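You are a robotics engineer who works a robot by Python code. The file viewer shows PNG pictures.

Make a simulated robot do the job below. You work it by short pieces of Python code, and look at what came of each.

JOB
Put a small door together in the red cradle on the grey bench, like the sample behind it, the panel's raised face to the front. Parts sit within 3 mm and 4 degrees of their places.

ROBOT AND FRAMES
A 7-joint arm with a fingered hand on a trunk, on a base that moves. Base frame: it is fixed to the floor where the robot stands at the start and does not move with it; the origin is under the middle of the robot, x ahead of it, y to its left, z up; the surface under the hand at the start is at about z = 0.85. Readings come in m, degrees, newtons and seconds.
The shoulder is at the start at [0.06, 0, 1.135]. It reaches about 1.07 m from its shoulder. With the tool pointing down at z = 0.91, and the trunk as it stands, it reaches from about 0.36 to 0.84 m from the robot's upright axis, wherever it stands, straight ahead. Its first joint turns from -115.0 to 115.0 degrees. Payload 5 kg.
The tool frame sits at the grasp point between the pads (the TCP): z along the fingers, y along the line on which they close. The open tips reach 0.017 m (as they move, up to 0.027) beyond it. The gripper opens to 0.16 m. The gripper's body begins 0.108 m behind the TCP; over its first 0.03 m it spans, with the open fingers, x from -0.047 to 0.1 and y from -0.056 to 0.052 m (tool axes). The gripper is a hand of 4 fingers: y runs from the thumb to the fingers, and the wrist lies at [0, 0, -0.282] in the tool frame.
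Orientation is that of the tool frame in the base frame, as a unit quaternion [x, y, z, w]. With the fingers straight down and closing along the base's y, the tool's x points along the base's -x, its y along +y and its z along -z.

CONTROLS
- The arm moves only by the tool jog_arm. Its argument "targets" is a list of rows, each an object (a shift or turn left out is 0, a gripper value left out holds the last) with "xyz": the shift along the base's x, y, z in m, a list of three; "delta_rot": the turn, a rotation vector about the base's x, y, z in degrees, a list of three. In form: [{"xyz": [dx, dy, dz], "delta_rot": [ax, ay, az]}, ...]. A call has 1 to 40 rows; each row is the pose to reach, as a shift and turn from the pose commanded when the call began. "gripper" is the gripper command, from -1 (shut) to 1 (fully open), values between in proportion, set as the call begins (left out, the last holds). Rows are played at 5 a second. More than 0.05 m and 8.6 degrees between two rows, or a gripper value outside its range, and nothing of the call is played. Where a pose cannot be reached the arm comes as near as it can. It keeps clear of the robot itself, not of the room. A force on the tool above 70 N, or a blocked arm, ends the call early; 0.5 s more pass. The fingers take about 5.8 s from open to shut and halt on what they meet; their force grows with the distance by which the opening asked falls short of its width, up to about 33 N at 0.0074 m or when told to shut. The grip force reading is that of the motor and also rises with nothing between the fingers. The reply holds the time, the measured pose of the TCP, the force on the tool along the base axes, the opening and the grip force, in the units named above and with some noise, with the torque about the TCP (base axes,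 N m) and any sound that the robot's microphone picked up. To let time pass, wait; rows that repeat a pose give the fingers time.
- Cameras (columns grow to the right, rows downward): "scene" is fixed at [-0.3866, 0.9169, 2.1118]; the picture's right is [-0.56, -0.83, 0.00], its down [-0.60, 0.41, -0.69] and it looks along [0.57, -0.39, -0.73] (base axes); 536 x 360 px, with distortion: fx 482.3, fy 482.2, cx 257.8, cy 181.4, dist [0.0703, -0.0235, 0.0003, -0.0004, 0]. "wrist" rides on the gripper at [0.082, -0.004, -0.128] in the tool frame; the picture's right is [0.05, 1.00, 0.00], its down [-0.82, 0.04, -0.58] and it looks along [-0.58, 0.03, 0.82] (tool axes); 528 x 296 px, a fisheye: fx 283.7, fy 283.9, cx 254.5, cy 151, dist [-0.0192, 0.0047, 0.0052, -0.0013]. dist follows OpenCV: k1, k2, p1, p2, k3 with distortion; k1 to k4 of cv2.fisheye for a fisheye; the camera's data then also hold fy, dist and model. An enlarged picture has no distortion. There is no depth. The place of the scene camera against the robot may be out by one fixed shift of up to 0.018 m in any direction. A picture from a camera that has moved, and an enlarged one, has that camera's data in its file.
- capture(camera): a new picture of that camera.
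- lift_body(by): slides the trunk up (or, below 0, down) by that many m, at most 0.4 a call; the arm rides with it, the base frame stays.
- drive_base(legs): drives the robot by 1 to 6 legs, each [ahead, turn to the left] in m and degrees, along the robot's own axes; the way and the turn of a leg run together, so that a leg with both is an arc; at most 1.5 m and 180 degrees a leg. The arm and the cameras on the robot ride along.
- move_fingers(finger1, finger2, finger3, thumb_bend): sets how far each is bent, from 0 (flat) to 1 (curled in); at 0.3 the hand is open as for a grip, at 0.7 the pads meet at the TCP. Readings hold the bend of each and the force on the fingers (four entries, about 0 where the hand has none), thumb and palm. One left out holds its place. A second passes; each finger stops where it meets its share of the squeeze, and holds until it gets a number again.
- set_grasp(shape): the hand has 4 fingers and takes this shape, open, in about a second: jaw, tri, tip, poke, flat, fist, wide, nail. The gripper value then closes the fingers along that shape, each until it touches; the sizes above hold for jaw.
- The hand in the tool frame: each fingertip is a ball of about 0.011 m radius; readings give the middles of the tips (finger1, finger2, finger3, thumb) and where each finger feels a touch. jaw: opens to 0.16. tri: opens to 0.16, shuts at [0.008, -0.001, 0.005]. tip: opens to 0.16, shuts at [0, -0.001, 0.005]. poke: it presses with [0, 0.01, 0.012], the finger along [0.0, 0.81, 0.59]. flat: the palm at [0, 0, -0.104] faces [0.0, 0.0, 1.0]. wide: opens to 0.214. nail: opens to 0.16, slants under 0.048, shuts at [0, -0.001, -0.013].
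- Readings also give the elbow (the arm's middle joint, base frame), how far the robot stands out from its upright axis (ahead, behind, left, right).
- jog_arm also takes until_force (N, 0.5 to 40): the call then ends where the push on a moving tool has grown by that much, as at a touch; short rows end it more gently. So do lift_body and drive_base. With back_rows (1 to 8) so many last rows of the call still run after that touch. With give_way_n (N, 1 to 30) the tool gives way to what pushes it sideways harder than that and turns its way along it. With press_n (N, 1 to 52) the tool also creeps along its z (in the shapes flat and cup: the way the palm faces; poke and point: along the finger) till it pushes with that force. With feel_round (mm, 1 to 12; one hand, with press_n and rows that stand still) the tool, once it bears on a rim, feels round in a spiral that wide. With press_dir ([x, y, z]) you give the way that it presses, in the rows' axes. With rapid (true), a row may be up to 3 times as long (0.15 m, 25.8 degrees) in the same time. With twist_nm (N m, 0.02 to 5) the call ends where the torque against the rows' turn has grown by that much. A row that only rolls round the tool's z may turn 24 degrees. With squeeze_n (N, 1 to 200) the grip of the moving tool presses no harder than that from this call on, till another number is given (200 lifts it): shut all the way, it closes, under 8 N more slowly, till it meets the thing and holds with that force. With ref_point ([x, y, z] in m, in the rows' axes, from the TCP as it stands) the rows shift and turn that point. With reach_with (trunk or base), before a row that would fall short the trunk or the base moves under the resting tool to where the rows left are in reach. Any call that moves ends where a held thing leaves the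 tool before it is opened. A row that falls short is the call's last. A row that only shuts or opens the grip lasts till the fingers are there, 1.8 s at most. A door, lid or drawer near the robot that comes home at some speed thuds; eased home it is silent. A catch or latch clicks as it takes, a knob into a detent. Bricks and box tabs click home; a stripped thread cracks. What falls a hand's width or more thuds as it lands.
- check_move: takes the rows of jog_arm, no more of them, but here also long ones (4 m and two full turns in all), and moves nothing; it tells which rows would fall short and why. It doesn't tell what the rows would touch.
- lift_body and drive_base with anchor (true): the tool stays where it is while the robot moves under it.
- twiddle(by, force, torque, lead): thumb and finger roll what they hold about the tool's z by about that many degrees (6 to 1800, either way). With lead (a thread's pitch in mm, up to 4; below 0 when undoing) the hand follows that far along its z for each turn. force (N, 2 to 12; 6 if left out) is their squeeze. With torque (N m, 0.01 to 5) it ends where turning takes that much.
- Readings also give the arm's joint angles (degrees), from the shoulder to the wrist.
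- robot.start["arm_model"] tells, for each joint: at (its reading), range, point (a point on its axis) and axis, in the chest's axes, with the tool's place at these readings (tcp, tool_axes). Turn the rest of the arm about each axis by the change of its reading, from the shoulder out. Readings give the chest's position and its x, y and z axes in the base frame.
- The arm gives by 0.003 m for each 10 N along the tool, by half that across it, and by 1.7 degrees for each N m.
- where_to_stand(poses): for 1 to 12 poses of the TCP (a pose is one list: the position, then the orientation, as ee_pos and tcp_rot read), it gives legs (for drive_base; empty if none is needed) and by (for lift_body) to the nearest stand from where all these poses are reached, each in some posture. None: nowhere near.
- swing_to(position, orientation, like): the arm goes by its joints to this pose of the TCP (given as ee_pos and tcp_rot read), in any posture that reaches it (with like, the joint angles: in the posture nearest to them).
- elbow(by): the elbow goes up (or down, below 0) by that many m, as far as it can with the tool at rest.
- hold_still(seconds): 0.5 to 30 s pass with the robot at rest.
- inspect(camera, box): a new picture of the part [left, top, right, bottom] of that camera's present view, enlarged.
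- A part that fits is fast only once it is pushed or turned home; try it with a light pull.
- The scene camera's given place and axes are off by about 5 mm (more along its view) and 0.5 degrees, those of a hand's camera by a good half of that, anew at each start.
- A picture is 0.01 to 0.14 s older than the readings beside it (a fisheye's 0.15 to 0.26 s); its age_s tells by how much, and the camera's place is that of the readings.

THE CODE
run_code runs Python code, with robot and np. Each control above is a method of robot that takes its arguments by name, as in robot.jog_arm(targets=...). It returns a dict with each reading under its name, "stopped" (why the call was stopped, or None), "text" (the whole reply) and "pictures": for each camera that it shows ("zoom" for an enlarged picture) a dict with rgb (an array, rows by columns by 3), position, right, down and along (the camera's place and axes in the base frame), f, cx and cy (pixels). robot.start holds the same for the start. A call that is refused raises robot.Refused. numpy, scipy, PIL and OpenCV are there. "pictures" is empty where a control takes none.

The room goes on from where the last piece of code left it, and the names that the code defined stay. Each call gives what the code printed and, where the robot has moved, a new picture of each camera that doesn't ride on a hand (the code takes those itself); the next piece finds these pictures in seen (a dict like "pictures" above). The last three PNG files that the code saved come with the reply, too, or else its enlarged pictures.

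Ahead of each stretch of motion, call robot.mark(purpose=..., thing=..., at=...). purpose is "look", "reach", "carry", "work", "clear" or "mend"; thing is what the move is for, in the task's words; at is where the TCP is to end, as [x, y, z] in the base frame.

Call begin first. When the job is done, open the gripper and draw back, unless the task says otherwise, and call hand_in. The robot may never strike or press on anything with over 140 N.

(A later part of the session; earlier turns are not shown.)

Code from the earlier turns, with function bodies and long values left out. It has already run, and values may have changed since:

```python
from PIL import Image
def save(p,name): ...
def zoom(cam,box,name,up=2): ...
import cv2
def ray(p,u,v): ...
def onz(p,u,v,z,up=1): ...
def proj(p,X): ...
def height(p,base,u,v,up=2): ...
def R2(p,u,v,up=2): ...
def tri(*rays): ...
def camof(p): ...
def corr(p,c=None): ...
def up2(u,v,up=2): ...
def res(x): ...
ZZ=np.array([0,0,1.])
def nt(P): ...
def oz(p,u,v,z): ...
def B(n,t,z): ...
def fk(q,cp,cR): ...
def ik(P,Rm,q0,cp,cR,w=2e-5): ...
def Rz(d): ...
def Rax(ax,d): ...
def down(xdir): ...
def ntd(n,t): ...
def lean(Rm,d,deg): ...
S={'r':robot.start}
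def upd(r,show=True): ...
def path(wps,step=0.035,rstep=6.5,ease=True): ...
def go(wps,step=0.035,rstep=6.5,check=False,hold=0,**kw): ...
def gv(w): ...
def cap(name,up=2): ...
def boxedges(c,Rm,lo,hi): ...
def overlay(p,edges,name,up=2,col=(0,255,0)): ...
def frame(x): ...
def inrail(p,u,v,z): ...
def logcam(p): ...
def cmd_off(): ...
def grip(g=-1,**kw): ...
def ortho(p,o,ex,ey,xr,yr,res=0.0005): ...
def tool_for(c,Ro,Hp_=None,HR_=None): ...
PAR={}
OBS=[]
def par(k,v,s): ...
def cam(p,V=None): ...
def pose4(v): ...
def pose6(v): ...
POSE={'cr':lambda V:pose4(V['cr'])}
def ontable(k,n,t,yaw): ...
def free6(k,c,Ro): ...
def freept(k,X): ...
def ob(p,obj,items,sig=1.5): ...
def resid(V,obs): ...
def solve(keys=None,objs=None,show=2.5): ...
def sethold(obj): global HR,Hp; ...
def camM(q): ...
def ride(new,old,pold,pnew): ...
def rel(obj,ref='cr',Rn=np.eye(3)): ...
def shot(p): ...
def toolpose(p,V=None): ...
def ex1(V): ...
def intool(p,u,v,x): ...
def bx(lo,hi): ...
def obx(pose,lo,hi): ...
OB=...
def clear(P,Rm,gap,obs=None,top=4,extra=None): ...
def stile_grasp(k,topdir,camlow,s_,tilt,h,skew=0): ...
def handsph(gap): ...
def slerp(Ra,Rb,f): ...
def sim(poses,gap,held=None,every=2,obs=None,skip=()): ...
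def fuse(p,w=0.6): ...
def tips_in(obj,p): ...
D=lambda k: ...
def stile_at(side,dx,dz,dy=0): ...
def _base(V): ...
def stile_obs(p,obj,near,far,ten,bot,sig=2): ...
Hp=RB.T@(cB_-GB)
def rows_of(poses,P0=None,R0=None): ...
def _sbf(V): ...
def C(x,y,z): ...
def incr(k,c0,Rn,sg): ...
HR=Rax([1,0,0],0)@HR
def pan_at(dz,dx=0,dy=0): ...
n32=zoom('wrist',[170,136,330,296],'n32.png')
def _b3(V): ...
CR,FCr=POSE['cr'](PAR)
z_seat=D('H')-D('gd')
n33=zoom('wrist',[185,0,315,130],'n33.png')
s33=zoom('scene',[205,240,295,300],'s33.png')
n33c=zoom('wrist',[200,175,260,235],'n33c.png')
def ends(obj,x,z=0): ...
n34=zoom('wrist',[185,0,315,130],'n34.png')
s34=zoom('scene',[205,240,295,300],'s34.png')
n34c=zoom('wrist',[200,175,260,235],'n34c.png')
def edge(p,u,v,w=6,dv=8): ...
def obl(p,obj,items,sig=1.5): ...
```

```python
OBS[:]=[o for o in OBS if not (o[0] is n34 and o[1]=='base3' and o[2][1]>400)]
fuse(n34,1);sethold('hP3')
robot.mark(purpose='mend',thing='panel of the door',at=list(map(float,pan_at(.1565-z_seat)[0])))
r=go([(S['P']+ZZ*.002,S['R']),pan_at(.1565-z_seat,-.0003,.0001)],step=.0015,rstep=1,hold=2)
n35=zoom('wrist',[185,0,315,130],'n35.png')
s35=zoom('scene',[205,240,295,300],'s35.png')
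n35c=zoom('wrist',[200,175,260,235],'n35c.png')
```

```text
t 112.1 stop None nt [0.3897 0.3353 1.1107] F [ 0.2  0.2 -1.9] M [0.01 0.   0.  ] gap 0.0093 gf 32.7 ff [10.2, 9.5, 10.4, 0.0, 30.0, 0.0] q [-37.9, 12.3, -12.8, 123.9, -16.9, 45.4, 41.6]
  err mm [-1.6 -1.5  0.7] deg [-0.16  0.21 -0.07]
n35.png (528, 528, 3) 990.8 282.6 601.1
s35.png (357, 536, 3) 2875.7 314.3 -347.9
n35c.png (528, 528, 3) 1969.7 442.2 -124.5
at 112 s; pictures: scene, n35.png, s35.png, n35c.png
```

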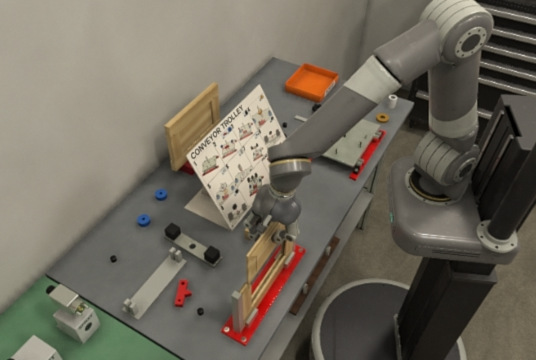

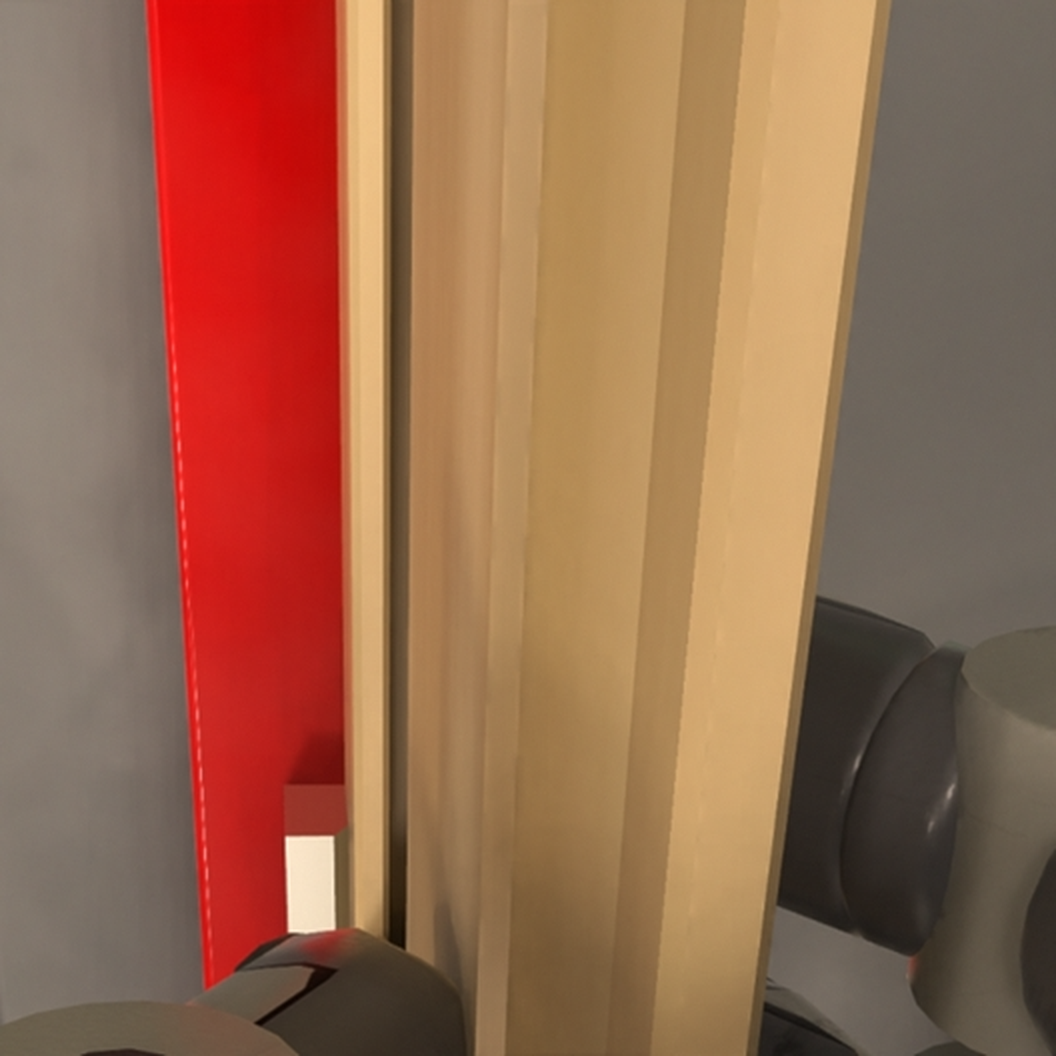

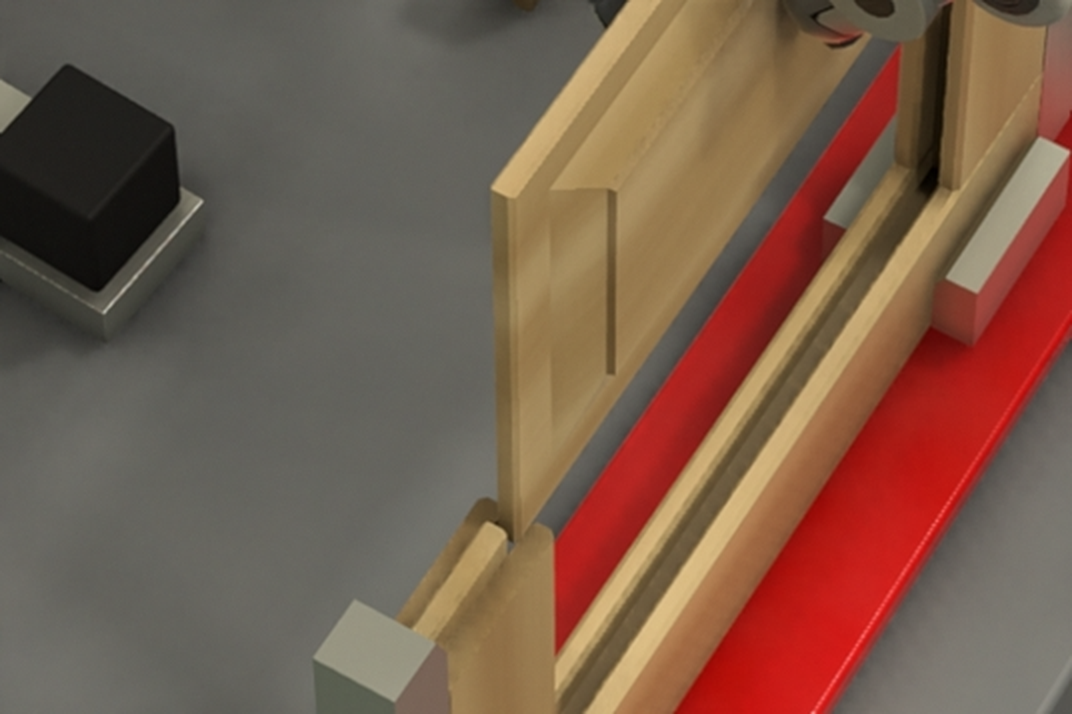

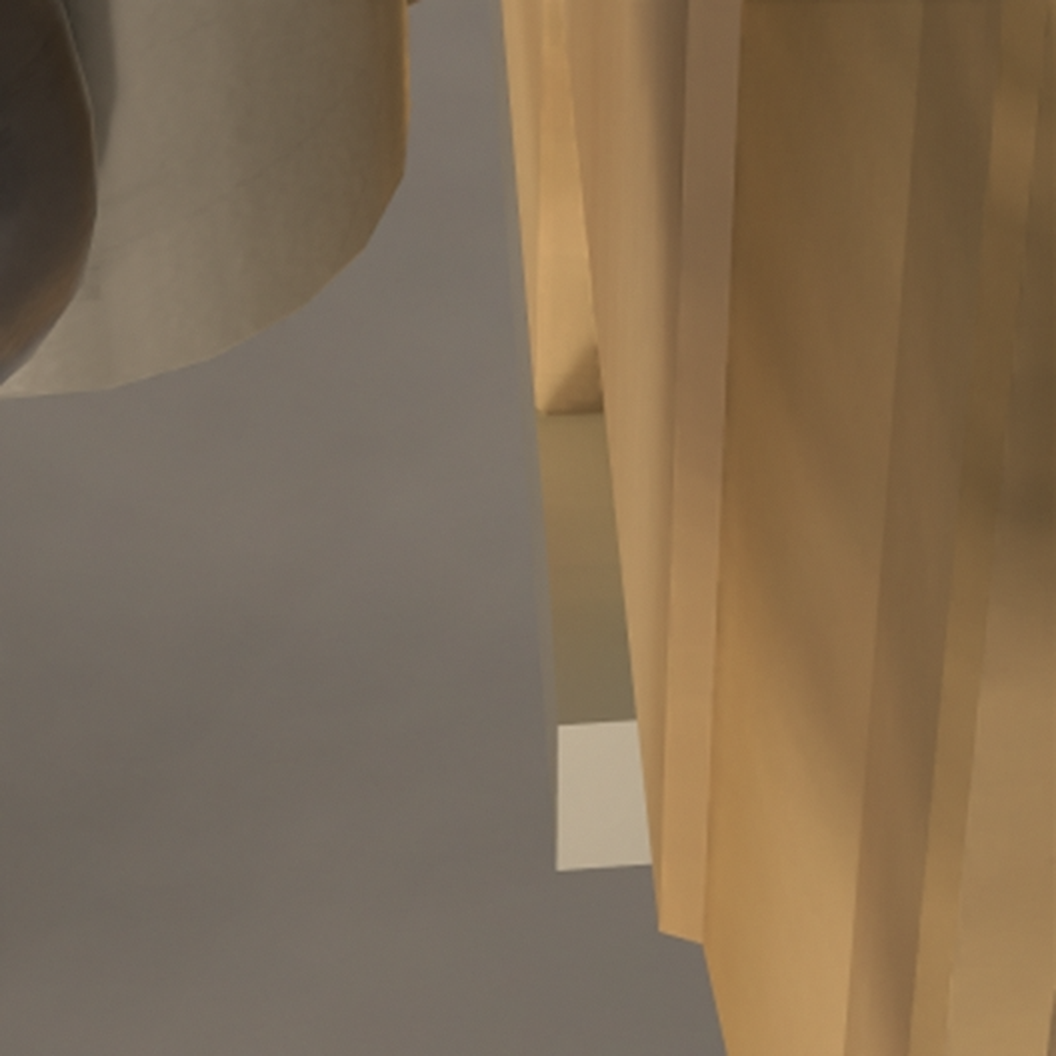

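```python
ride('hP4','hP3',n34,n35)
obl(n35,'base3',[(391,4,'0,gw,H-ch',0),(390,900,'0,gw,H-ch',0),(336,4,'0,W,0',0)])
ob(n35,'cr',[(284,785,'-g0,go,0'),(285,836,'-g0,go,hg'),(334,836,'-g0,gi+cg,hg')])
ob(n35c,'cr',[(558,726,'-Lp-cp,wp,hp'),(556,871,'-Lp-dp,wp,hp')],2.5)
ob(s35,'hP4',[(616,192,'Pw-b2,fy,Ph-b2'),(616,375,'Pw-b2,fy,b2'),(550,189,'Pw-b1,Pt,Ph-b1'),(499,191,'Pw,0,Ph')],2.5)
obl(s35,'hP4',[(540,510,'0,Pt,pc',0),(856,60,'0,Pt,pc',0),(625,4,'0,-Pt+pc,Ph',0),(497,480,'Pw-pc,-Pt,0',2),(491,220,'Pw-pc,-Pt,0',2)],2)
solve(['hP3',shot(n34),shot(n35)],['hP3','hP4','cr','base3'],show=3);print(PAR[shot(n35)]*1000);rel('hP4');ends('hP4',.1042)
im=Image.fromarray(s35['rgb'].astype('uint8')).crop((215,225,295,305)).resize((960,960),Image.BICUBIC);im.save('crop.png')
```

```text
[np.float64(-8.5), np.float64(-3.5), np.float64(-0.9)]
[np.float64(-0.2), np.float64(-2.2), np.float64(-0.4), np.float64(-0.2), np.float64(-0.1)]
  big base3 0,gw,H-ch [382.5   4.5] [6.6]
cost 64.0 n 236
[-0.3916 -0.7203  1.2265 -0.1105 -0.4226  3.6811]
hP4 in cr [ -2.15   1.04 154.97] [ 0.16  0.05 -0.22]
[102.04   0.64 154.87]
[-106.35    1.44  155.06]
at 112 s; pictures: crop.png
```

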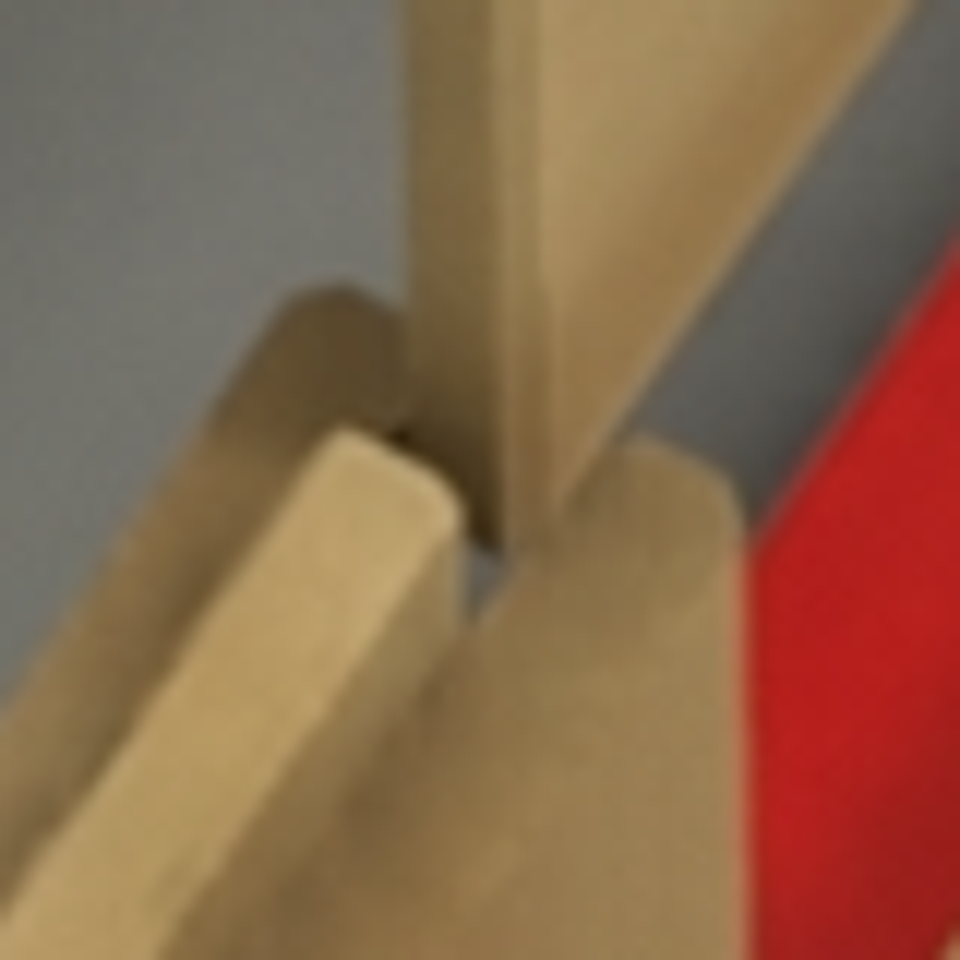

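```python
robot.mark(purpose='work',thing='panel of the door',at=list(map(float,pan_at(0)[0])))
def rw(x,y,z,rx=0,ry=0,rz=0): return {'xyz':list(map(float,FCr@np.array([x,y,z])/1000)),'delta_rot':list(map(float,FCr@np.array([rx,ry,rz])))}
z0=S['r']['ee_pos'][2]
rows=[rw(1.4,-.8,0,rz=.12)]+[rw(1.4,-.8,-z,rz=.12) for z in (.5,1.5,2.5,3.5,5,7,9,11)]
r=upd(robot.jog_arm(targets=rows,until_force=5));print(r['ee_pos'][2]-z0)
n36=zoom('wrist',[185,0,315,130],'n36.png')
s36=zoom('scene',[205,240,295,300],'s36.png')
n36c=zoom('wrist',[200,175,260,235],'n36c.png')
```

```text
t 114.2 stop None nt [0.3913 0.3384 1.1013] F [ 0.2 -1.1 -1.7] M [-0.06  0.01  0.01] gap 0.0093 gf 33.3 ff [10.2, 9.5, 10.3, 0.0, 30.0, 0.0] q [-37.8, 13.7, -12.6, 123.9, -16.2, 43.9, 42.0]
-0.009400000000000075
n36.png (528, 528, 3) 990.8 282.6 601.1
s36.png (357, 536, 3) 2875.7 314.3 -347.9
n36c.png (528, 528, 3) 1969.7 442.2 -124.5
at 114 s; pictures: scene, n36.png, s36.png, n36c.png
```

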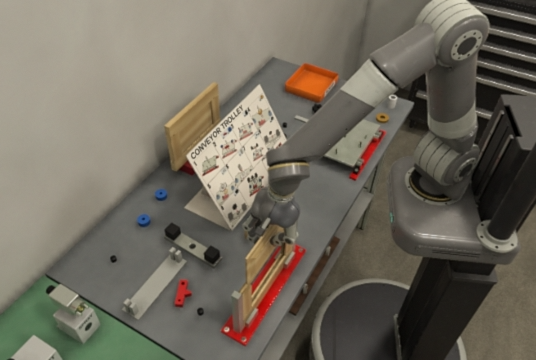

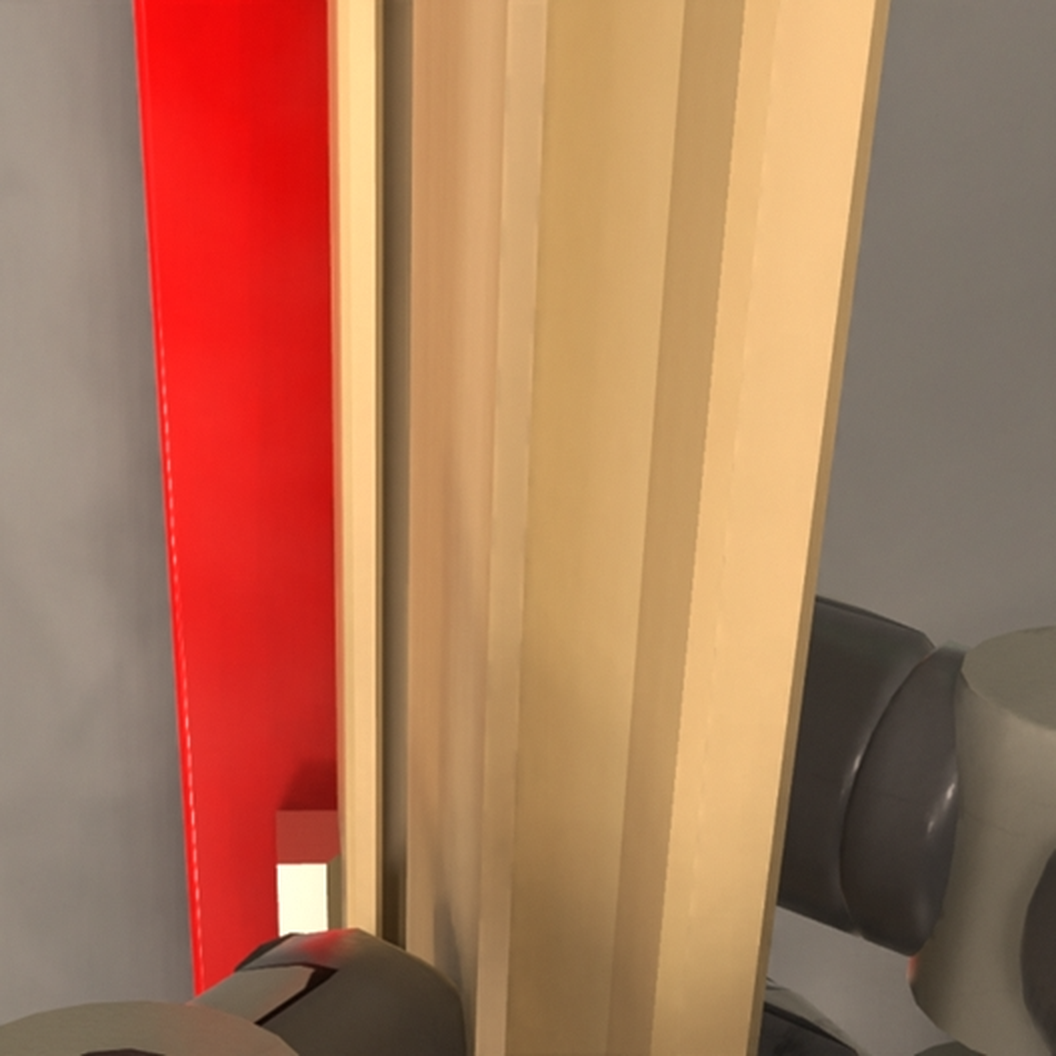

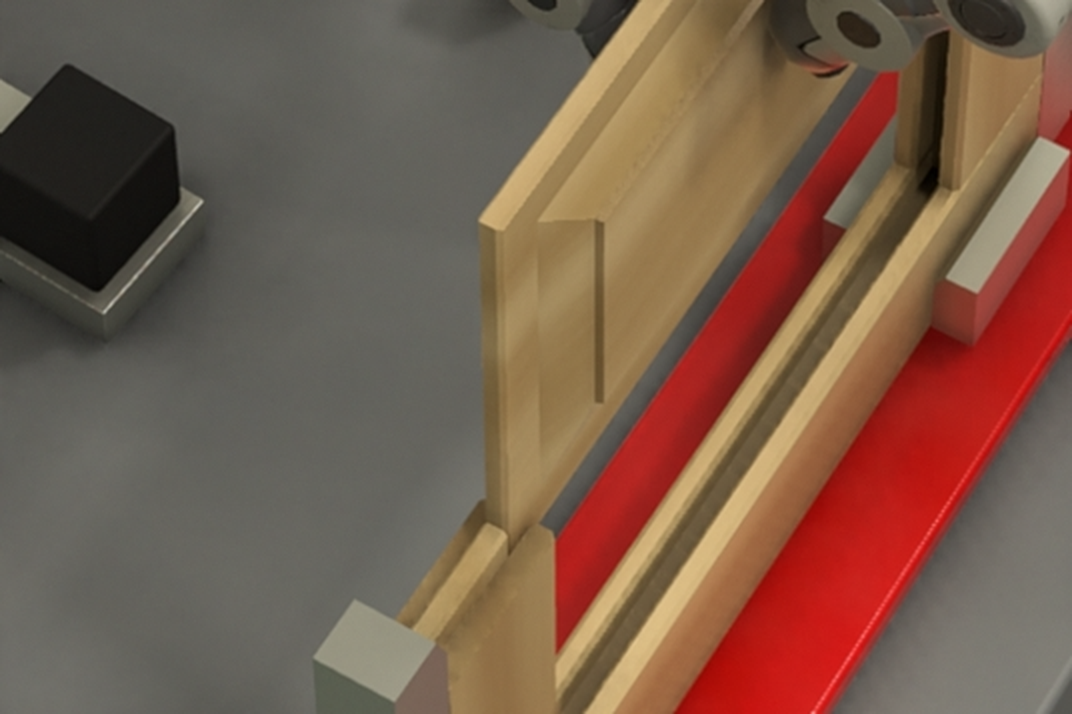

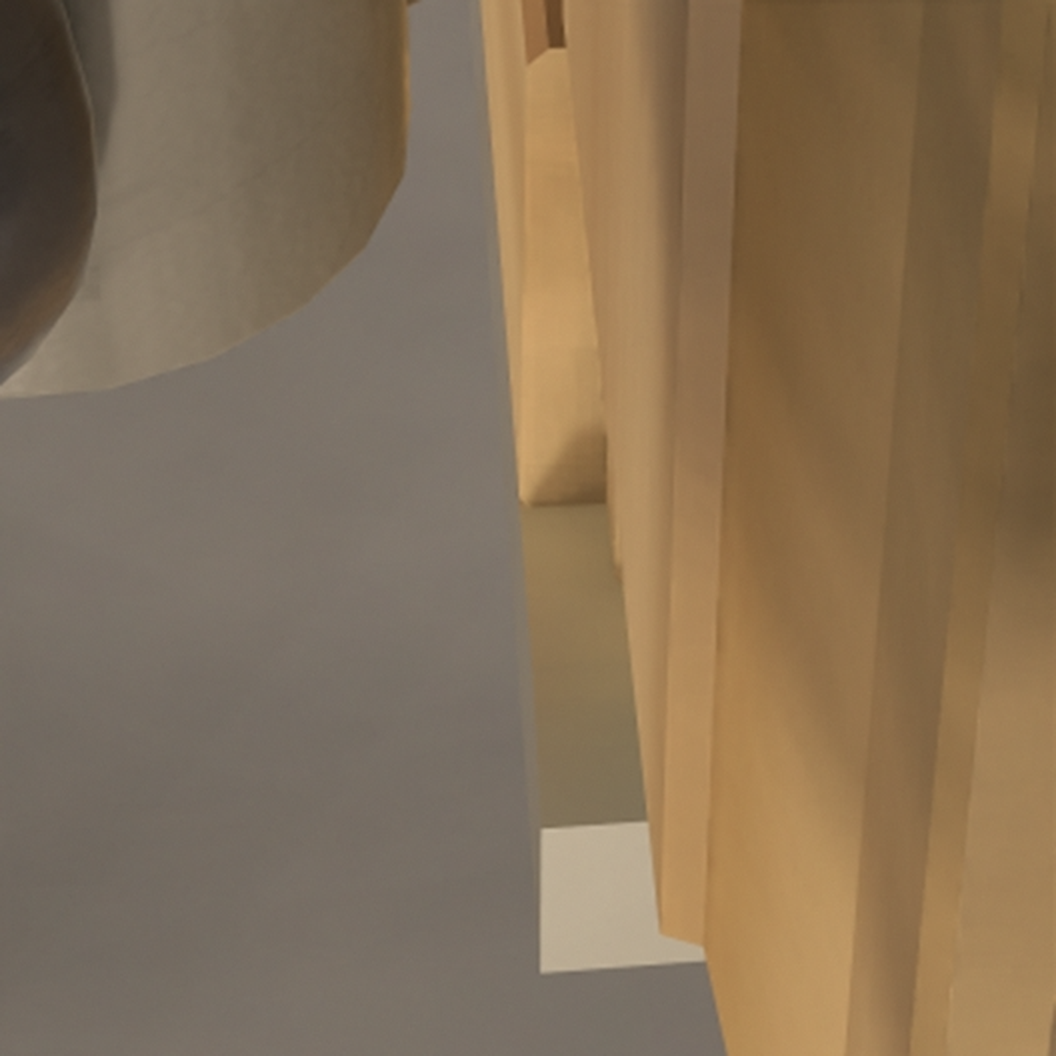

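```python
z0=S['r']['ee_pos'][2]
zs=list(np.arange(5,96,5))+[98,101,104,106,108,110,112,114,116]
r=upd(robot.jog_arm(targets=[rw(-.5,0,-z) for z in zs],until_force=7));print(r['ee_pos'][2]-z0)
w37=cap('w37.png')
s37=zoom('scene',[205,250,310,320],'s37.png')
n37=zoom('wrist',[170,136,330,296],'n37.png')
```

```text
t 120.5 stop stopped in row 28: the force on the tool changed by as much as was asked; the commanded pose now lies on the row's line, as far along as the tool got nt [0.3924 0.3368 0.9896] F [-0.5  0.9  0. ] M [-0.09  0.03  0.01] gap 0.0092 gf 33.0 ff [10.1, 10.2, 9.6, 0.1, 30.4, 0.0] q [-35.7, 27.5, -10.7, 126.2, -9.2, 25.2, 46.7]
-0.11169999999999991
s37.png (357, 536, 3) 2468.4 269.3 -349.3
n37.png (528, 528, 3) 820.7 279.7 46.3
at 120 s; pictures: scene, w37.png, s37.png, n37.png
```

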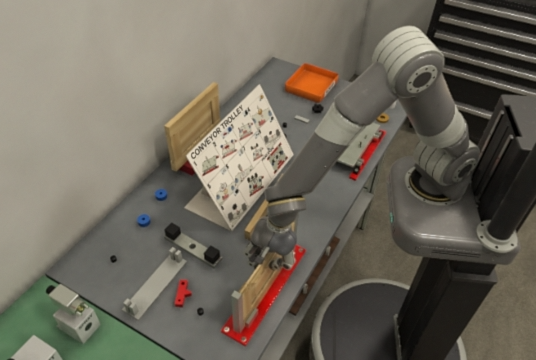

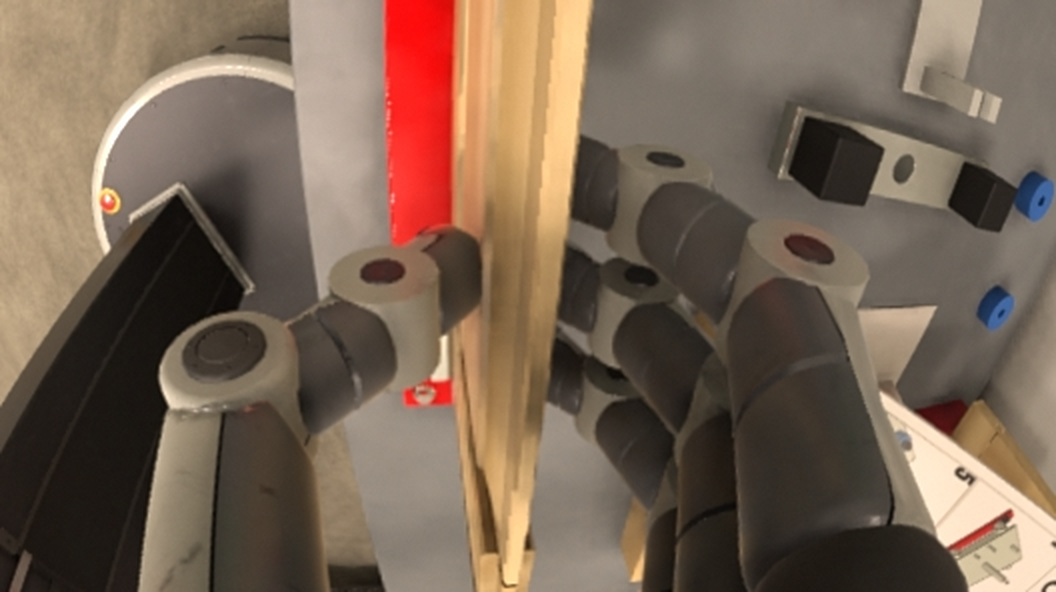

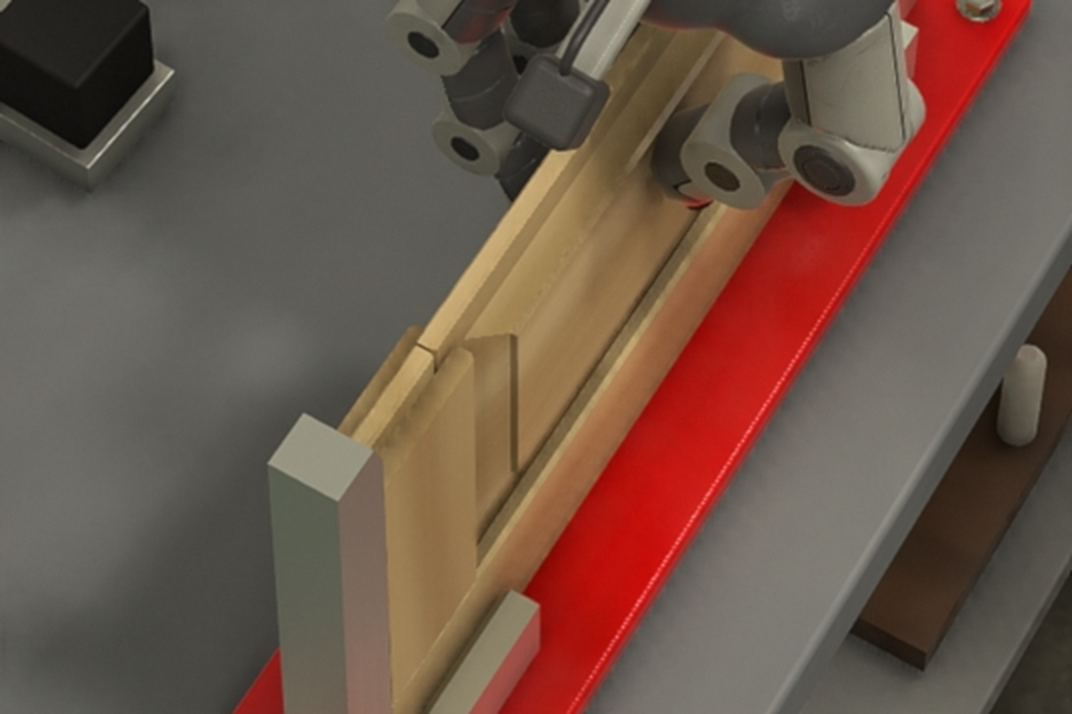

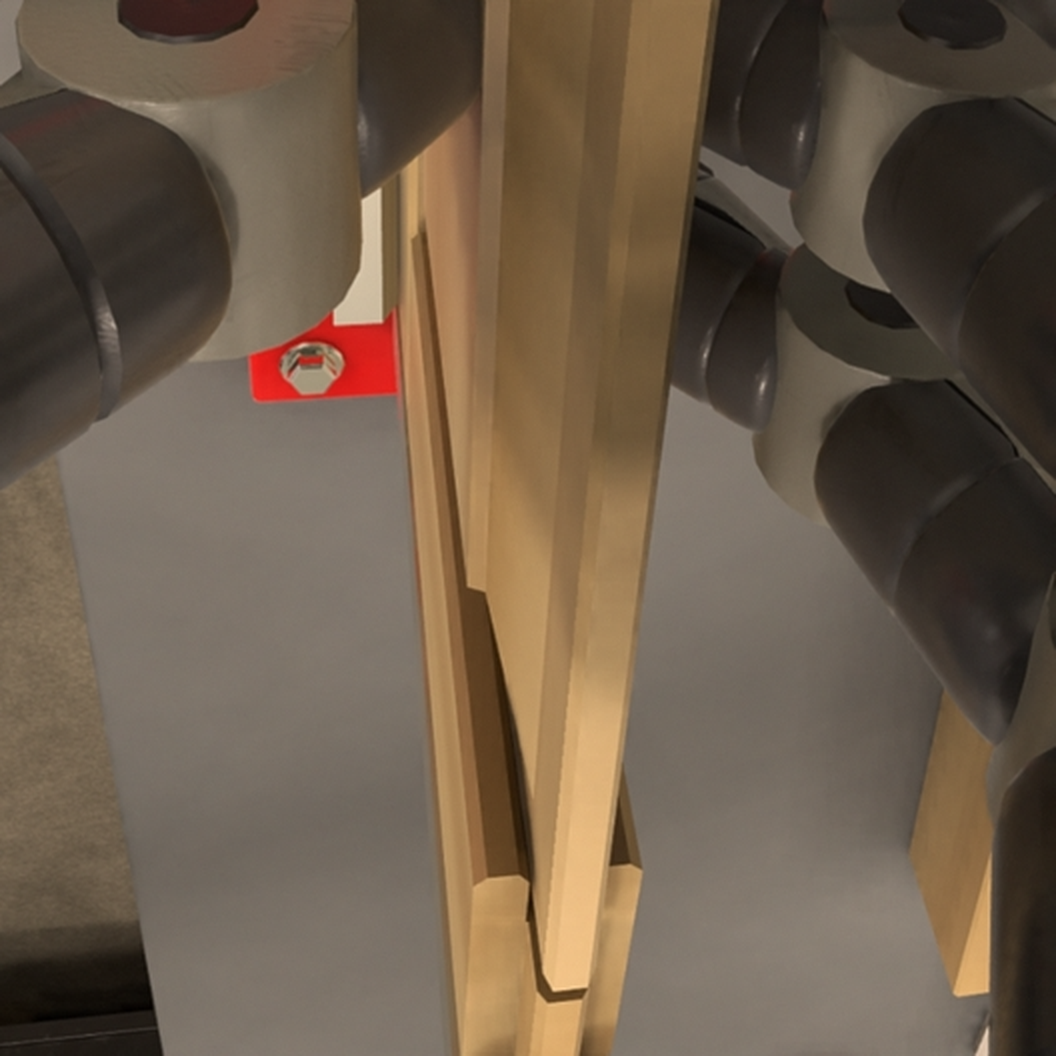

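```python
robot.mark(purpose='clear',thing='panel of the door',at=list(map(float,S['P']+ZZ*.08)))
r=grip(gv(0.036))
s38=zoom('scene',[205,250,310,320],'s38.png')
cT,RoT=POSE['top'](PAR);RT=down(RoT[:,0])@Rax([1,0,0],-8)
GT=cT+RoT@np.array([-.005,0,.028])-RT@np.array([0,-.0012,.005])
OB['panel']=obx((C(0,0,.035),FCr),[-.104,-.003,0],[.104,.009,.129])
print(clear(GT,RT,.036))
P0_=S['P'].copy();R0=S['R'].copy()
wp=[(P0_+ZZ*.07,R0),(B(.455,.27,1.085),slerp(R0,RT,.3)),(B(.525,.12,1.02),RT),(GT+ZZ*.055,RT)]
ps=go(wp,step=.028,check=True);sim(ps,.036)
```

```text
t 121.8 stop None nt [0.3924 0.3365 0.9897] F [-0.7 -0.2 -0.2] M [-0.02  0.01  0.  ] gap 0.0367 gf 0.0 ff [0.1, 0.1, 0.1, 0.0, 0.1, 0.0] q [-35.7, 27.4, -10.7, 126.3, -9.2, 25.0, 46.7]
[[0.0293, 0.0283, 0.0061], [0.0002, 0.0283, 0.0058], [-0.0294, 0.0283, 0.007], [-0.0009, -0.0307, 0.004]]
s38.png (357, 536, 3) 2468.4 269.3 -349.3
[(5.0, 'top', 'th0'), (11.1, 'table', 'th0'), (11.9, 'card', 'f30'), (20.3, 'cardbase', 'f30')]
18 every row is in reach
fingertips at the last pose, as now bent (base frame): [[0.47, 0.337, 0.934], [0.485, 0.311, 0.934], [0.499, 0.284, 0.934], [0.433, 0.282, 0.928]]
0 [0.392 0.337 1.003] [-36.  26. -11. 126. -10.  27.  46.] 0.0 [(9.0, 'panel', 'th0'), (53.6, 'stR', 'f30'), (60.5, 'stL', 'f10')]
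2 [0.392 0.337 1.058] [-37.  19. -12. 125. -13.  36.  44.] 0.0 [(22.1, 'panel', 'th0'), (60.3, 'stR', 'f30'), (66.6, 'stL', 'f10')]
4 [0.425 0.304 1.08 ] [-31.  16. -13. 125. -13.  39.  35.] 0.0 [(37.0, 'panel', 'th0'), (64.0, 'stR', 'th0'), (85.7, 'postR', 'f30')]
6 [0.46  0.263 1.085] [-25.  16. -14. 125. -11.  39.  26.] 0.0 [(50.0, 'stR', 'th0'), (51.7, 'panel', 'th0'), (65.4, 'postR', 'th0')]
8 [0.486 0.217 1.074] [-18.  16. -14. 126.  -8.  36.  17.] 0.0 [(48.9, 'postR', 'th0'), (55.9, 'stR', 'th0'), (64.6, 'panel', 'th0')]
10 [0.505 0.171 1.054] [-10.  19. -13. 127.  -5.  32.   9.] 0.0 [(50.6, 'postR', 'th1'), (67.6, 'stR', 'th1'), (91.5, 'panel', 'th1')]
12 [0.522 0.127 1.026] [ -2.  22. -11. 127.  -1.  27.   0.] 0.0 [(65.5, 'postR', 'th1'), (87.2, 'stR', 'th1'), (102.8, 'card', 'f30')]
14 [0.536 0.094 0.986] [  6.  28.  -8. 126.   3.  21.  -5.] 0.0 [(70.5, 'card', 'f30'), (71.6, 'top', 'th0'), (93.6, 'postR', 'th1')]
16 [0.542 0.076 0.945] [ 11.  34.  -5. 125.   5.  15.  -6.] 0.0 [(31.8, 'top', 'th0'), (44.2, 'card', 'f30'), (73.7, 'table', 'th0')]
17 [0.543 0.073 0.938] [ 12.  35.  -4. 125.   5.  14.  -7.] 0.0 [(24.7, 'top', 'th0'), (39.6, 'card', 'f30'), (66.1, 'table', 'th0')]
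at 122 s; pictures: scene, s38.png
```

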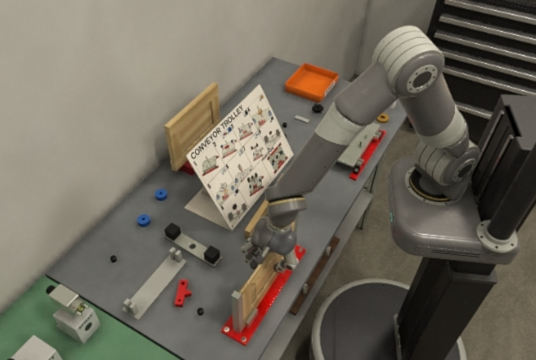

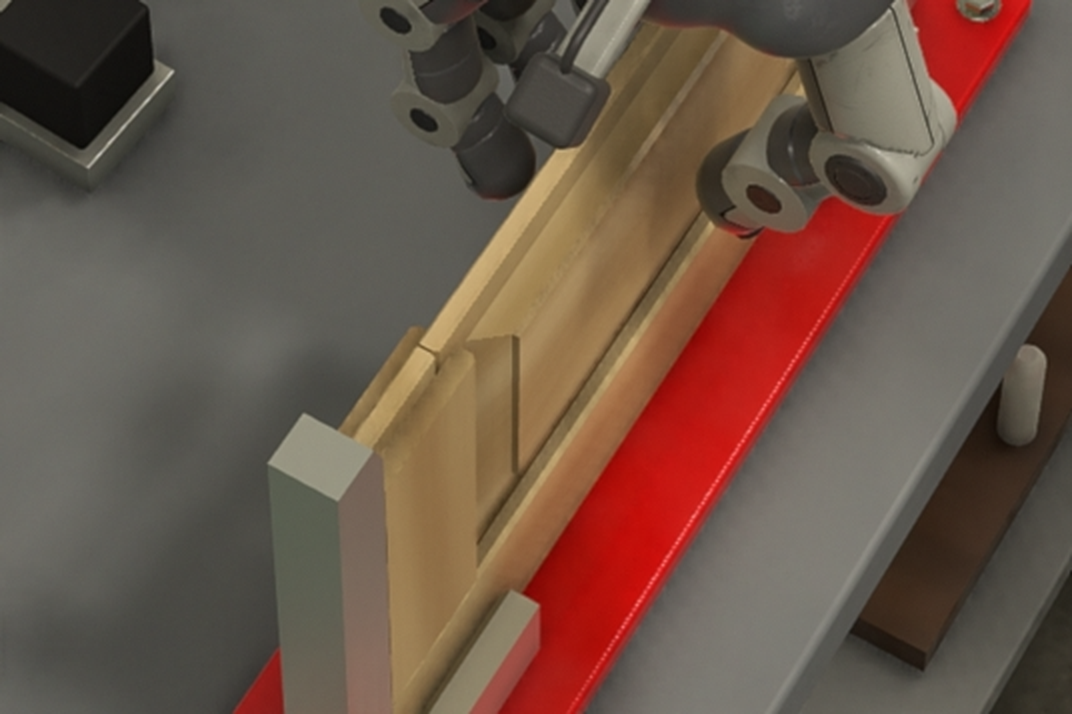

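```python
GT=cT+RoT@np.array([-.008,0,.028])-RT@np.array([0,-.0012,.005]);wp[-1]=(GT+ZZ*.05,RT)
robot.mark(purpose='reach',thing='top rail of the door',at=list(map(float,GT)))
r=go(wp,step=.028,hold=1)
w39=cap('w39.png');logcam(w39);overlay(w39,boxedges(cT,RoT,[-.14,-.0095,0],[.14,.0095,.045]),'w39.png')
t39=zoom('wrist',[195,190,285,280],'t39.png')
s39=zoom('scene',[190,200,340,350],'s39.png')
```

```text
t 126.0 stop None nt [0.5434 0.0692 0.9307] F [-0.3  0.  -0.5] M [-0.01  0.   -0.03] gap 0.0369 gf 0.0 ff [0.1, 0.1, 0.0, 0.1, 0.0, 0.0] q [13.4, 35.3, -3.8, 125.2, 6.9, 13.4, -9.1]
  err mm [-0.1 -0.8 -2.2] deg [ 0.53 -0.06  0.34]
cam in tool [ 0.0817 -0.0033 -0.1283] [-28.3487 -26.7416  84.0461]
t39.png (528, 528, 3) 1464.6 347.4 -203.3
s39.png (357, 536, 3) 1159.3 250.7 -44.8
at 126 s; pictures: scene, w39.png, t39.png, s39.png
```

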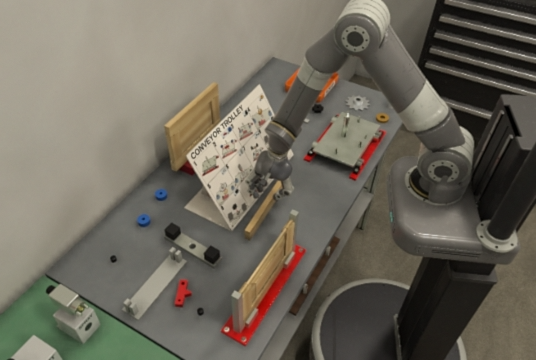

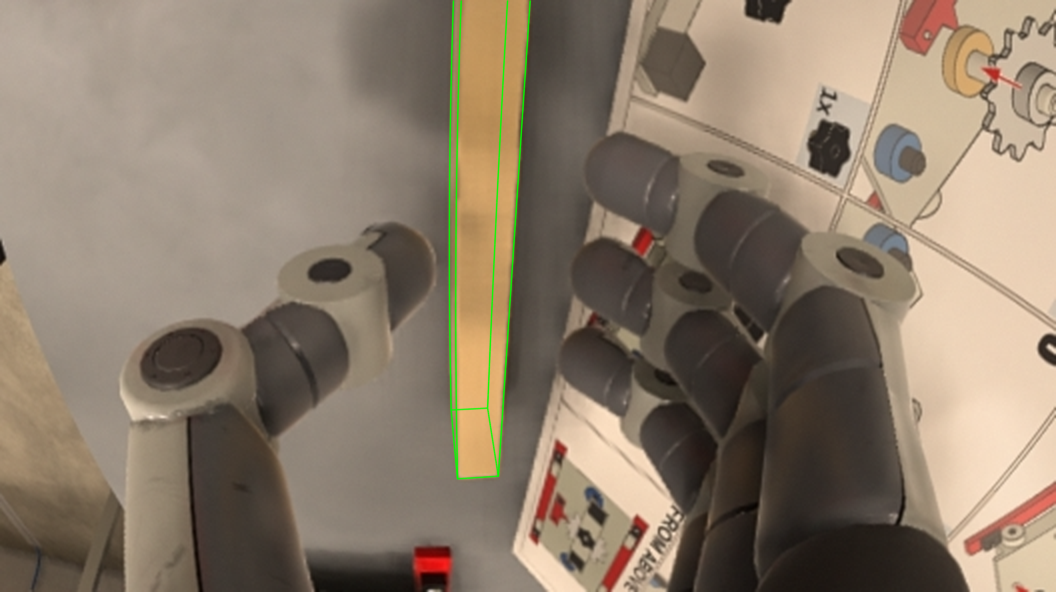

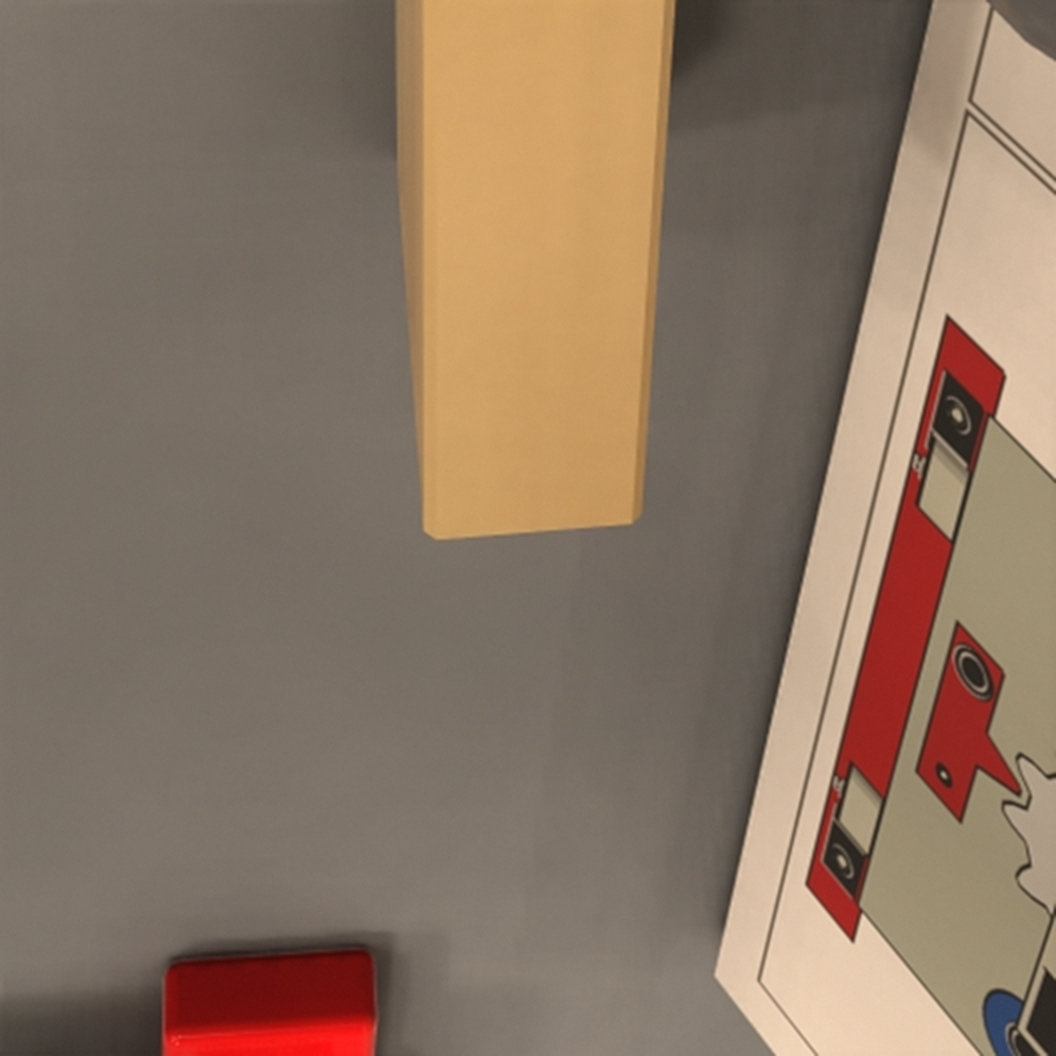

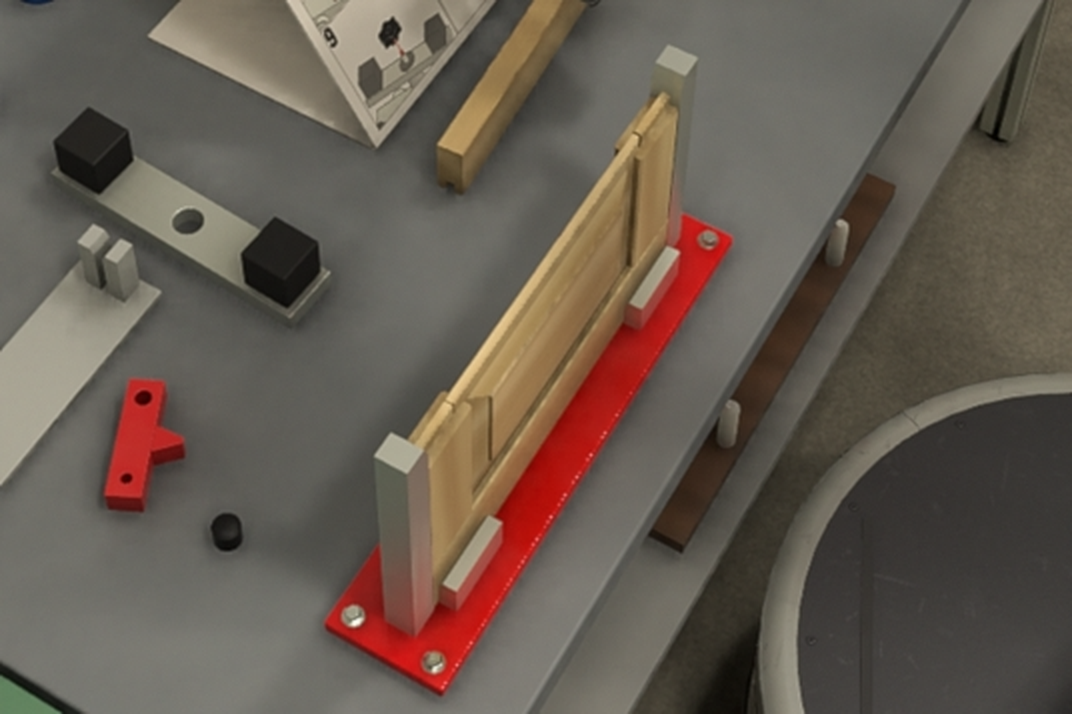

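```python
shot(w39);fuse(w39,1)
r=go([(GT,RT)],step=.014,gripper=gv(0.030))
if np.linalg.norm(r['ft_force'])<2.5 and max(r['finger forces'])<1:
    r=grip();print(r.get('touch'))
w40=cap('w40.png');logcam(w40);overlay(w40,boxedges(cT,RoT,[-.14,-.0095,0],[.14,.0095,.045]),'w40.png')
t40=zoom('wrist',[195,205,285,295],'t40.png')
s40=zoom('scene',[205,250,310,320],'s40.png')
s40b=robot.inspect(camera='scene',box=[245,205,335,265])['pictures']['zoom']
```

```text
t 127.5 stop None nt [0.541  0.0718 0.8821] F [0.  0.1 0.5] M [-0.    0.01  0.04] gap 0.0299 gf 0.0 ff [0.0, 0.0, 0.1, 0.0, 0.0, 0.0] q [13.2, 42.5, -3.1, 123.3, 8.9, 7.5, -7.0]
  err mm [-2.4  1.7 -0.8] deg [-0.12  0.32 -0.05]
t 129.0 stop None nt [0.5408 0.0717 0.8818] F [-0.  -0.1  0.2] M [-0.02 -0.   -0.02] gap 0.0145 gf 32.9 ff [10.2, 10.3, 10.3, 0.0, 30.8, 0.0] q [13.1, 42.6, -3.2, 123.4, 8.9, 7.5, -7.0]
[[0.0296, 0.0163, 0.0065], [-0.0002, 0.0167, 0.0067], [-0.0304, 0.0169, 0.0057], [0.0001, -0.0178, 0.0028]]
[[0.0302, 0.0082, 0.0047], [-0.0002, 0.0089, 0.0044], [-0.0292, 0.0098, 0.0048], [0.0005, -0.0108, 0.0053]]
cam in tool [ 0.0824 -0.0039 -0.1271] [-28.2601 -26.6787  84.0231]
t40.png (528, 528, 3) 1403.5 345.5 -270.7
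s40.png (357, 536, 3) 2468.4 269.3 -349.3
at 129 s; pictures: scene, w40.png, t40.png, s40.png
```

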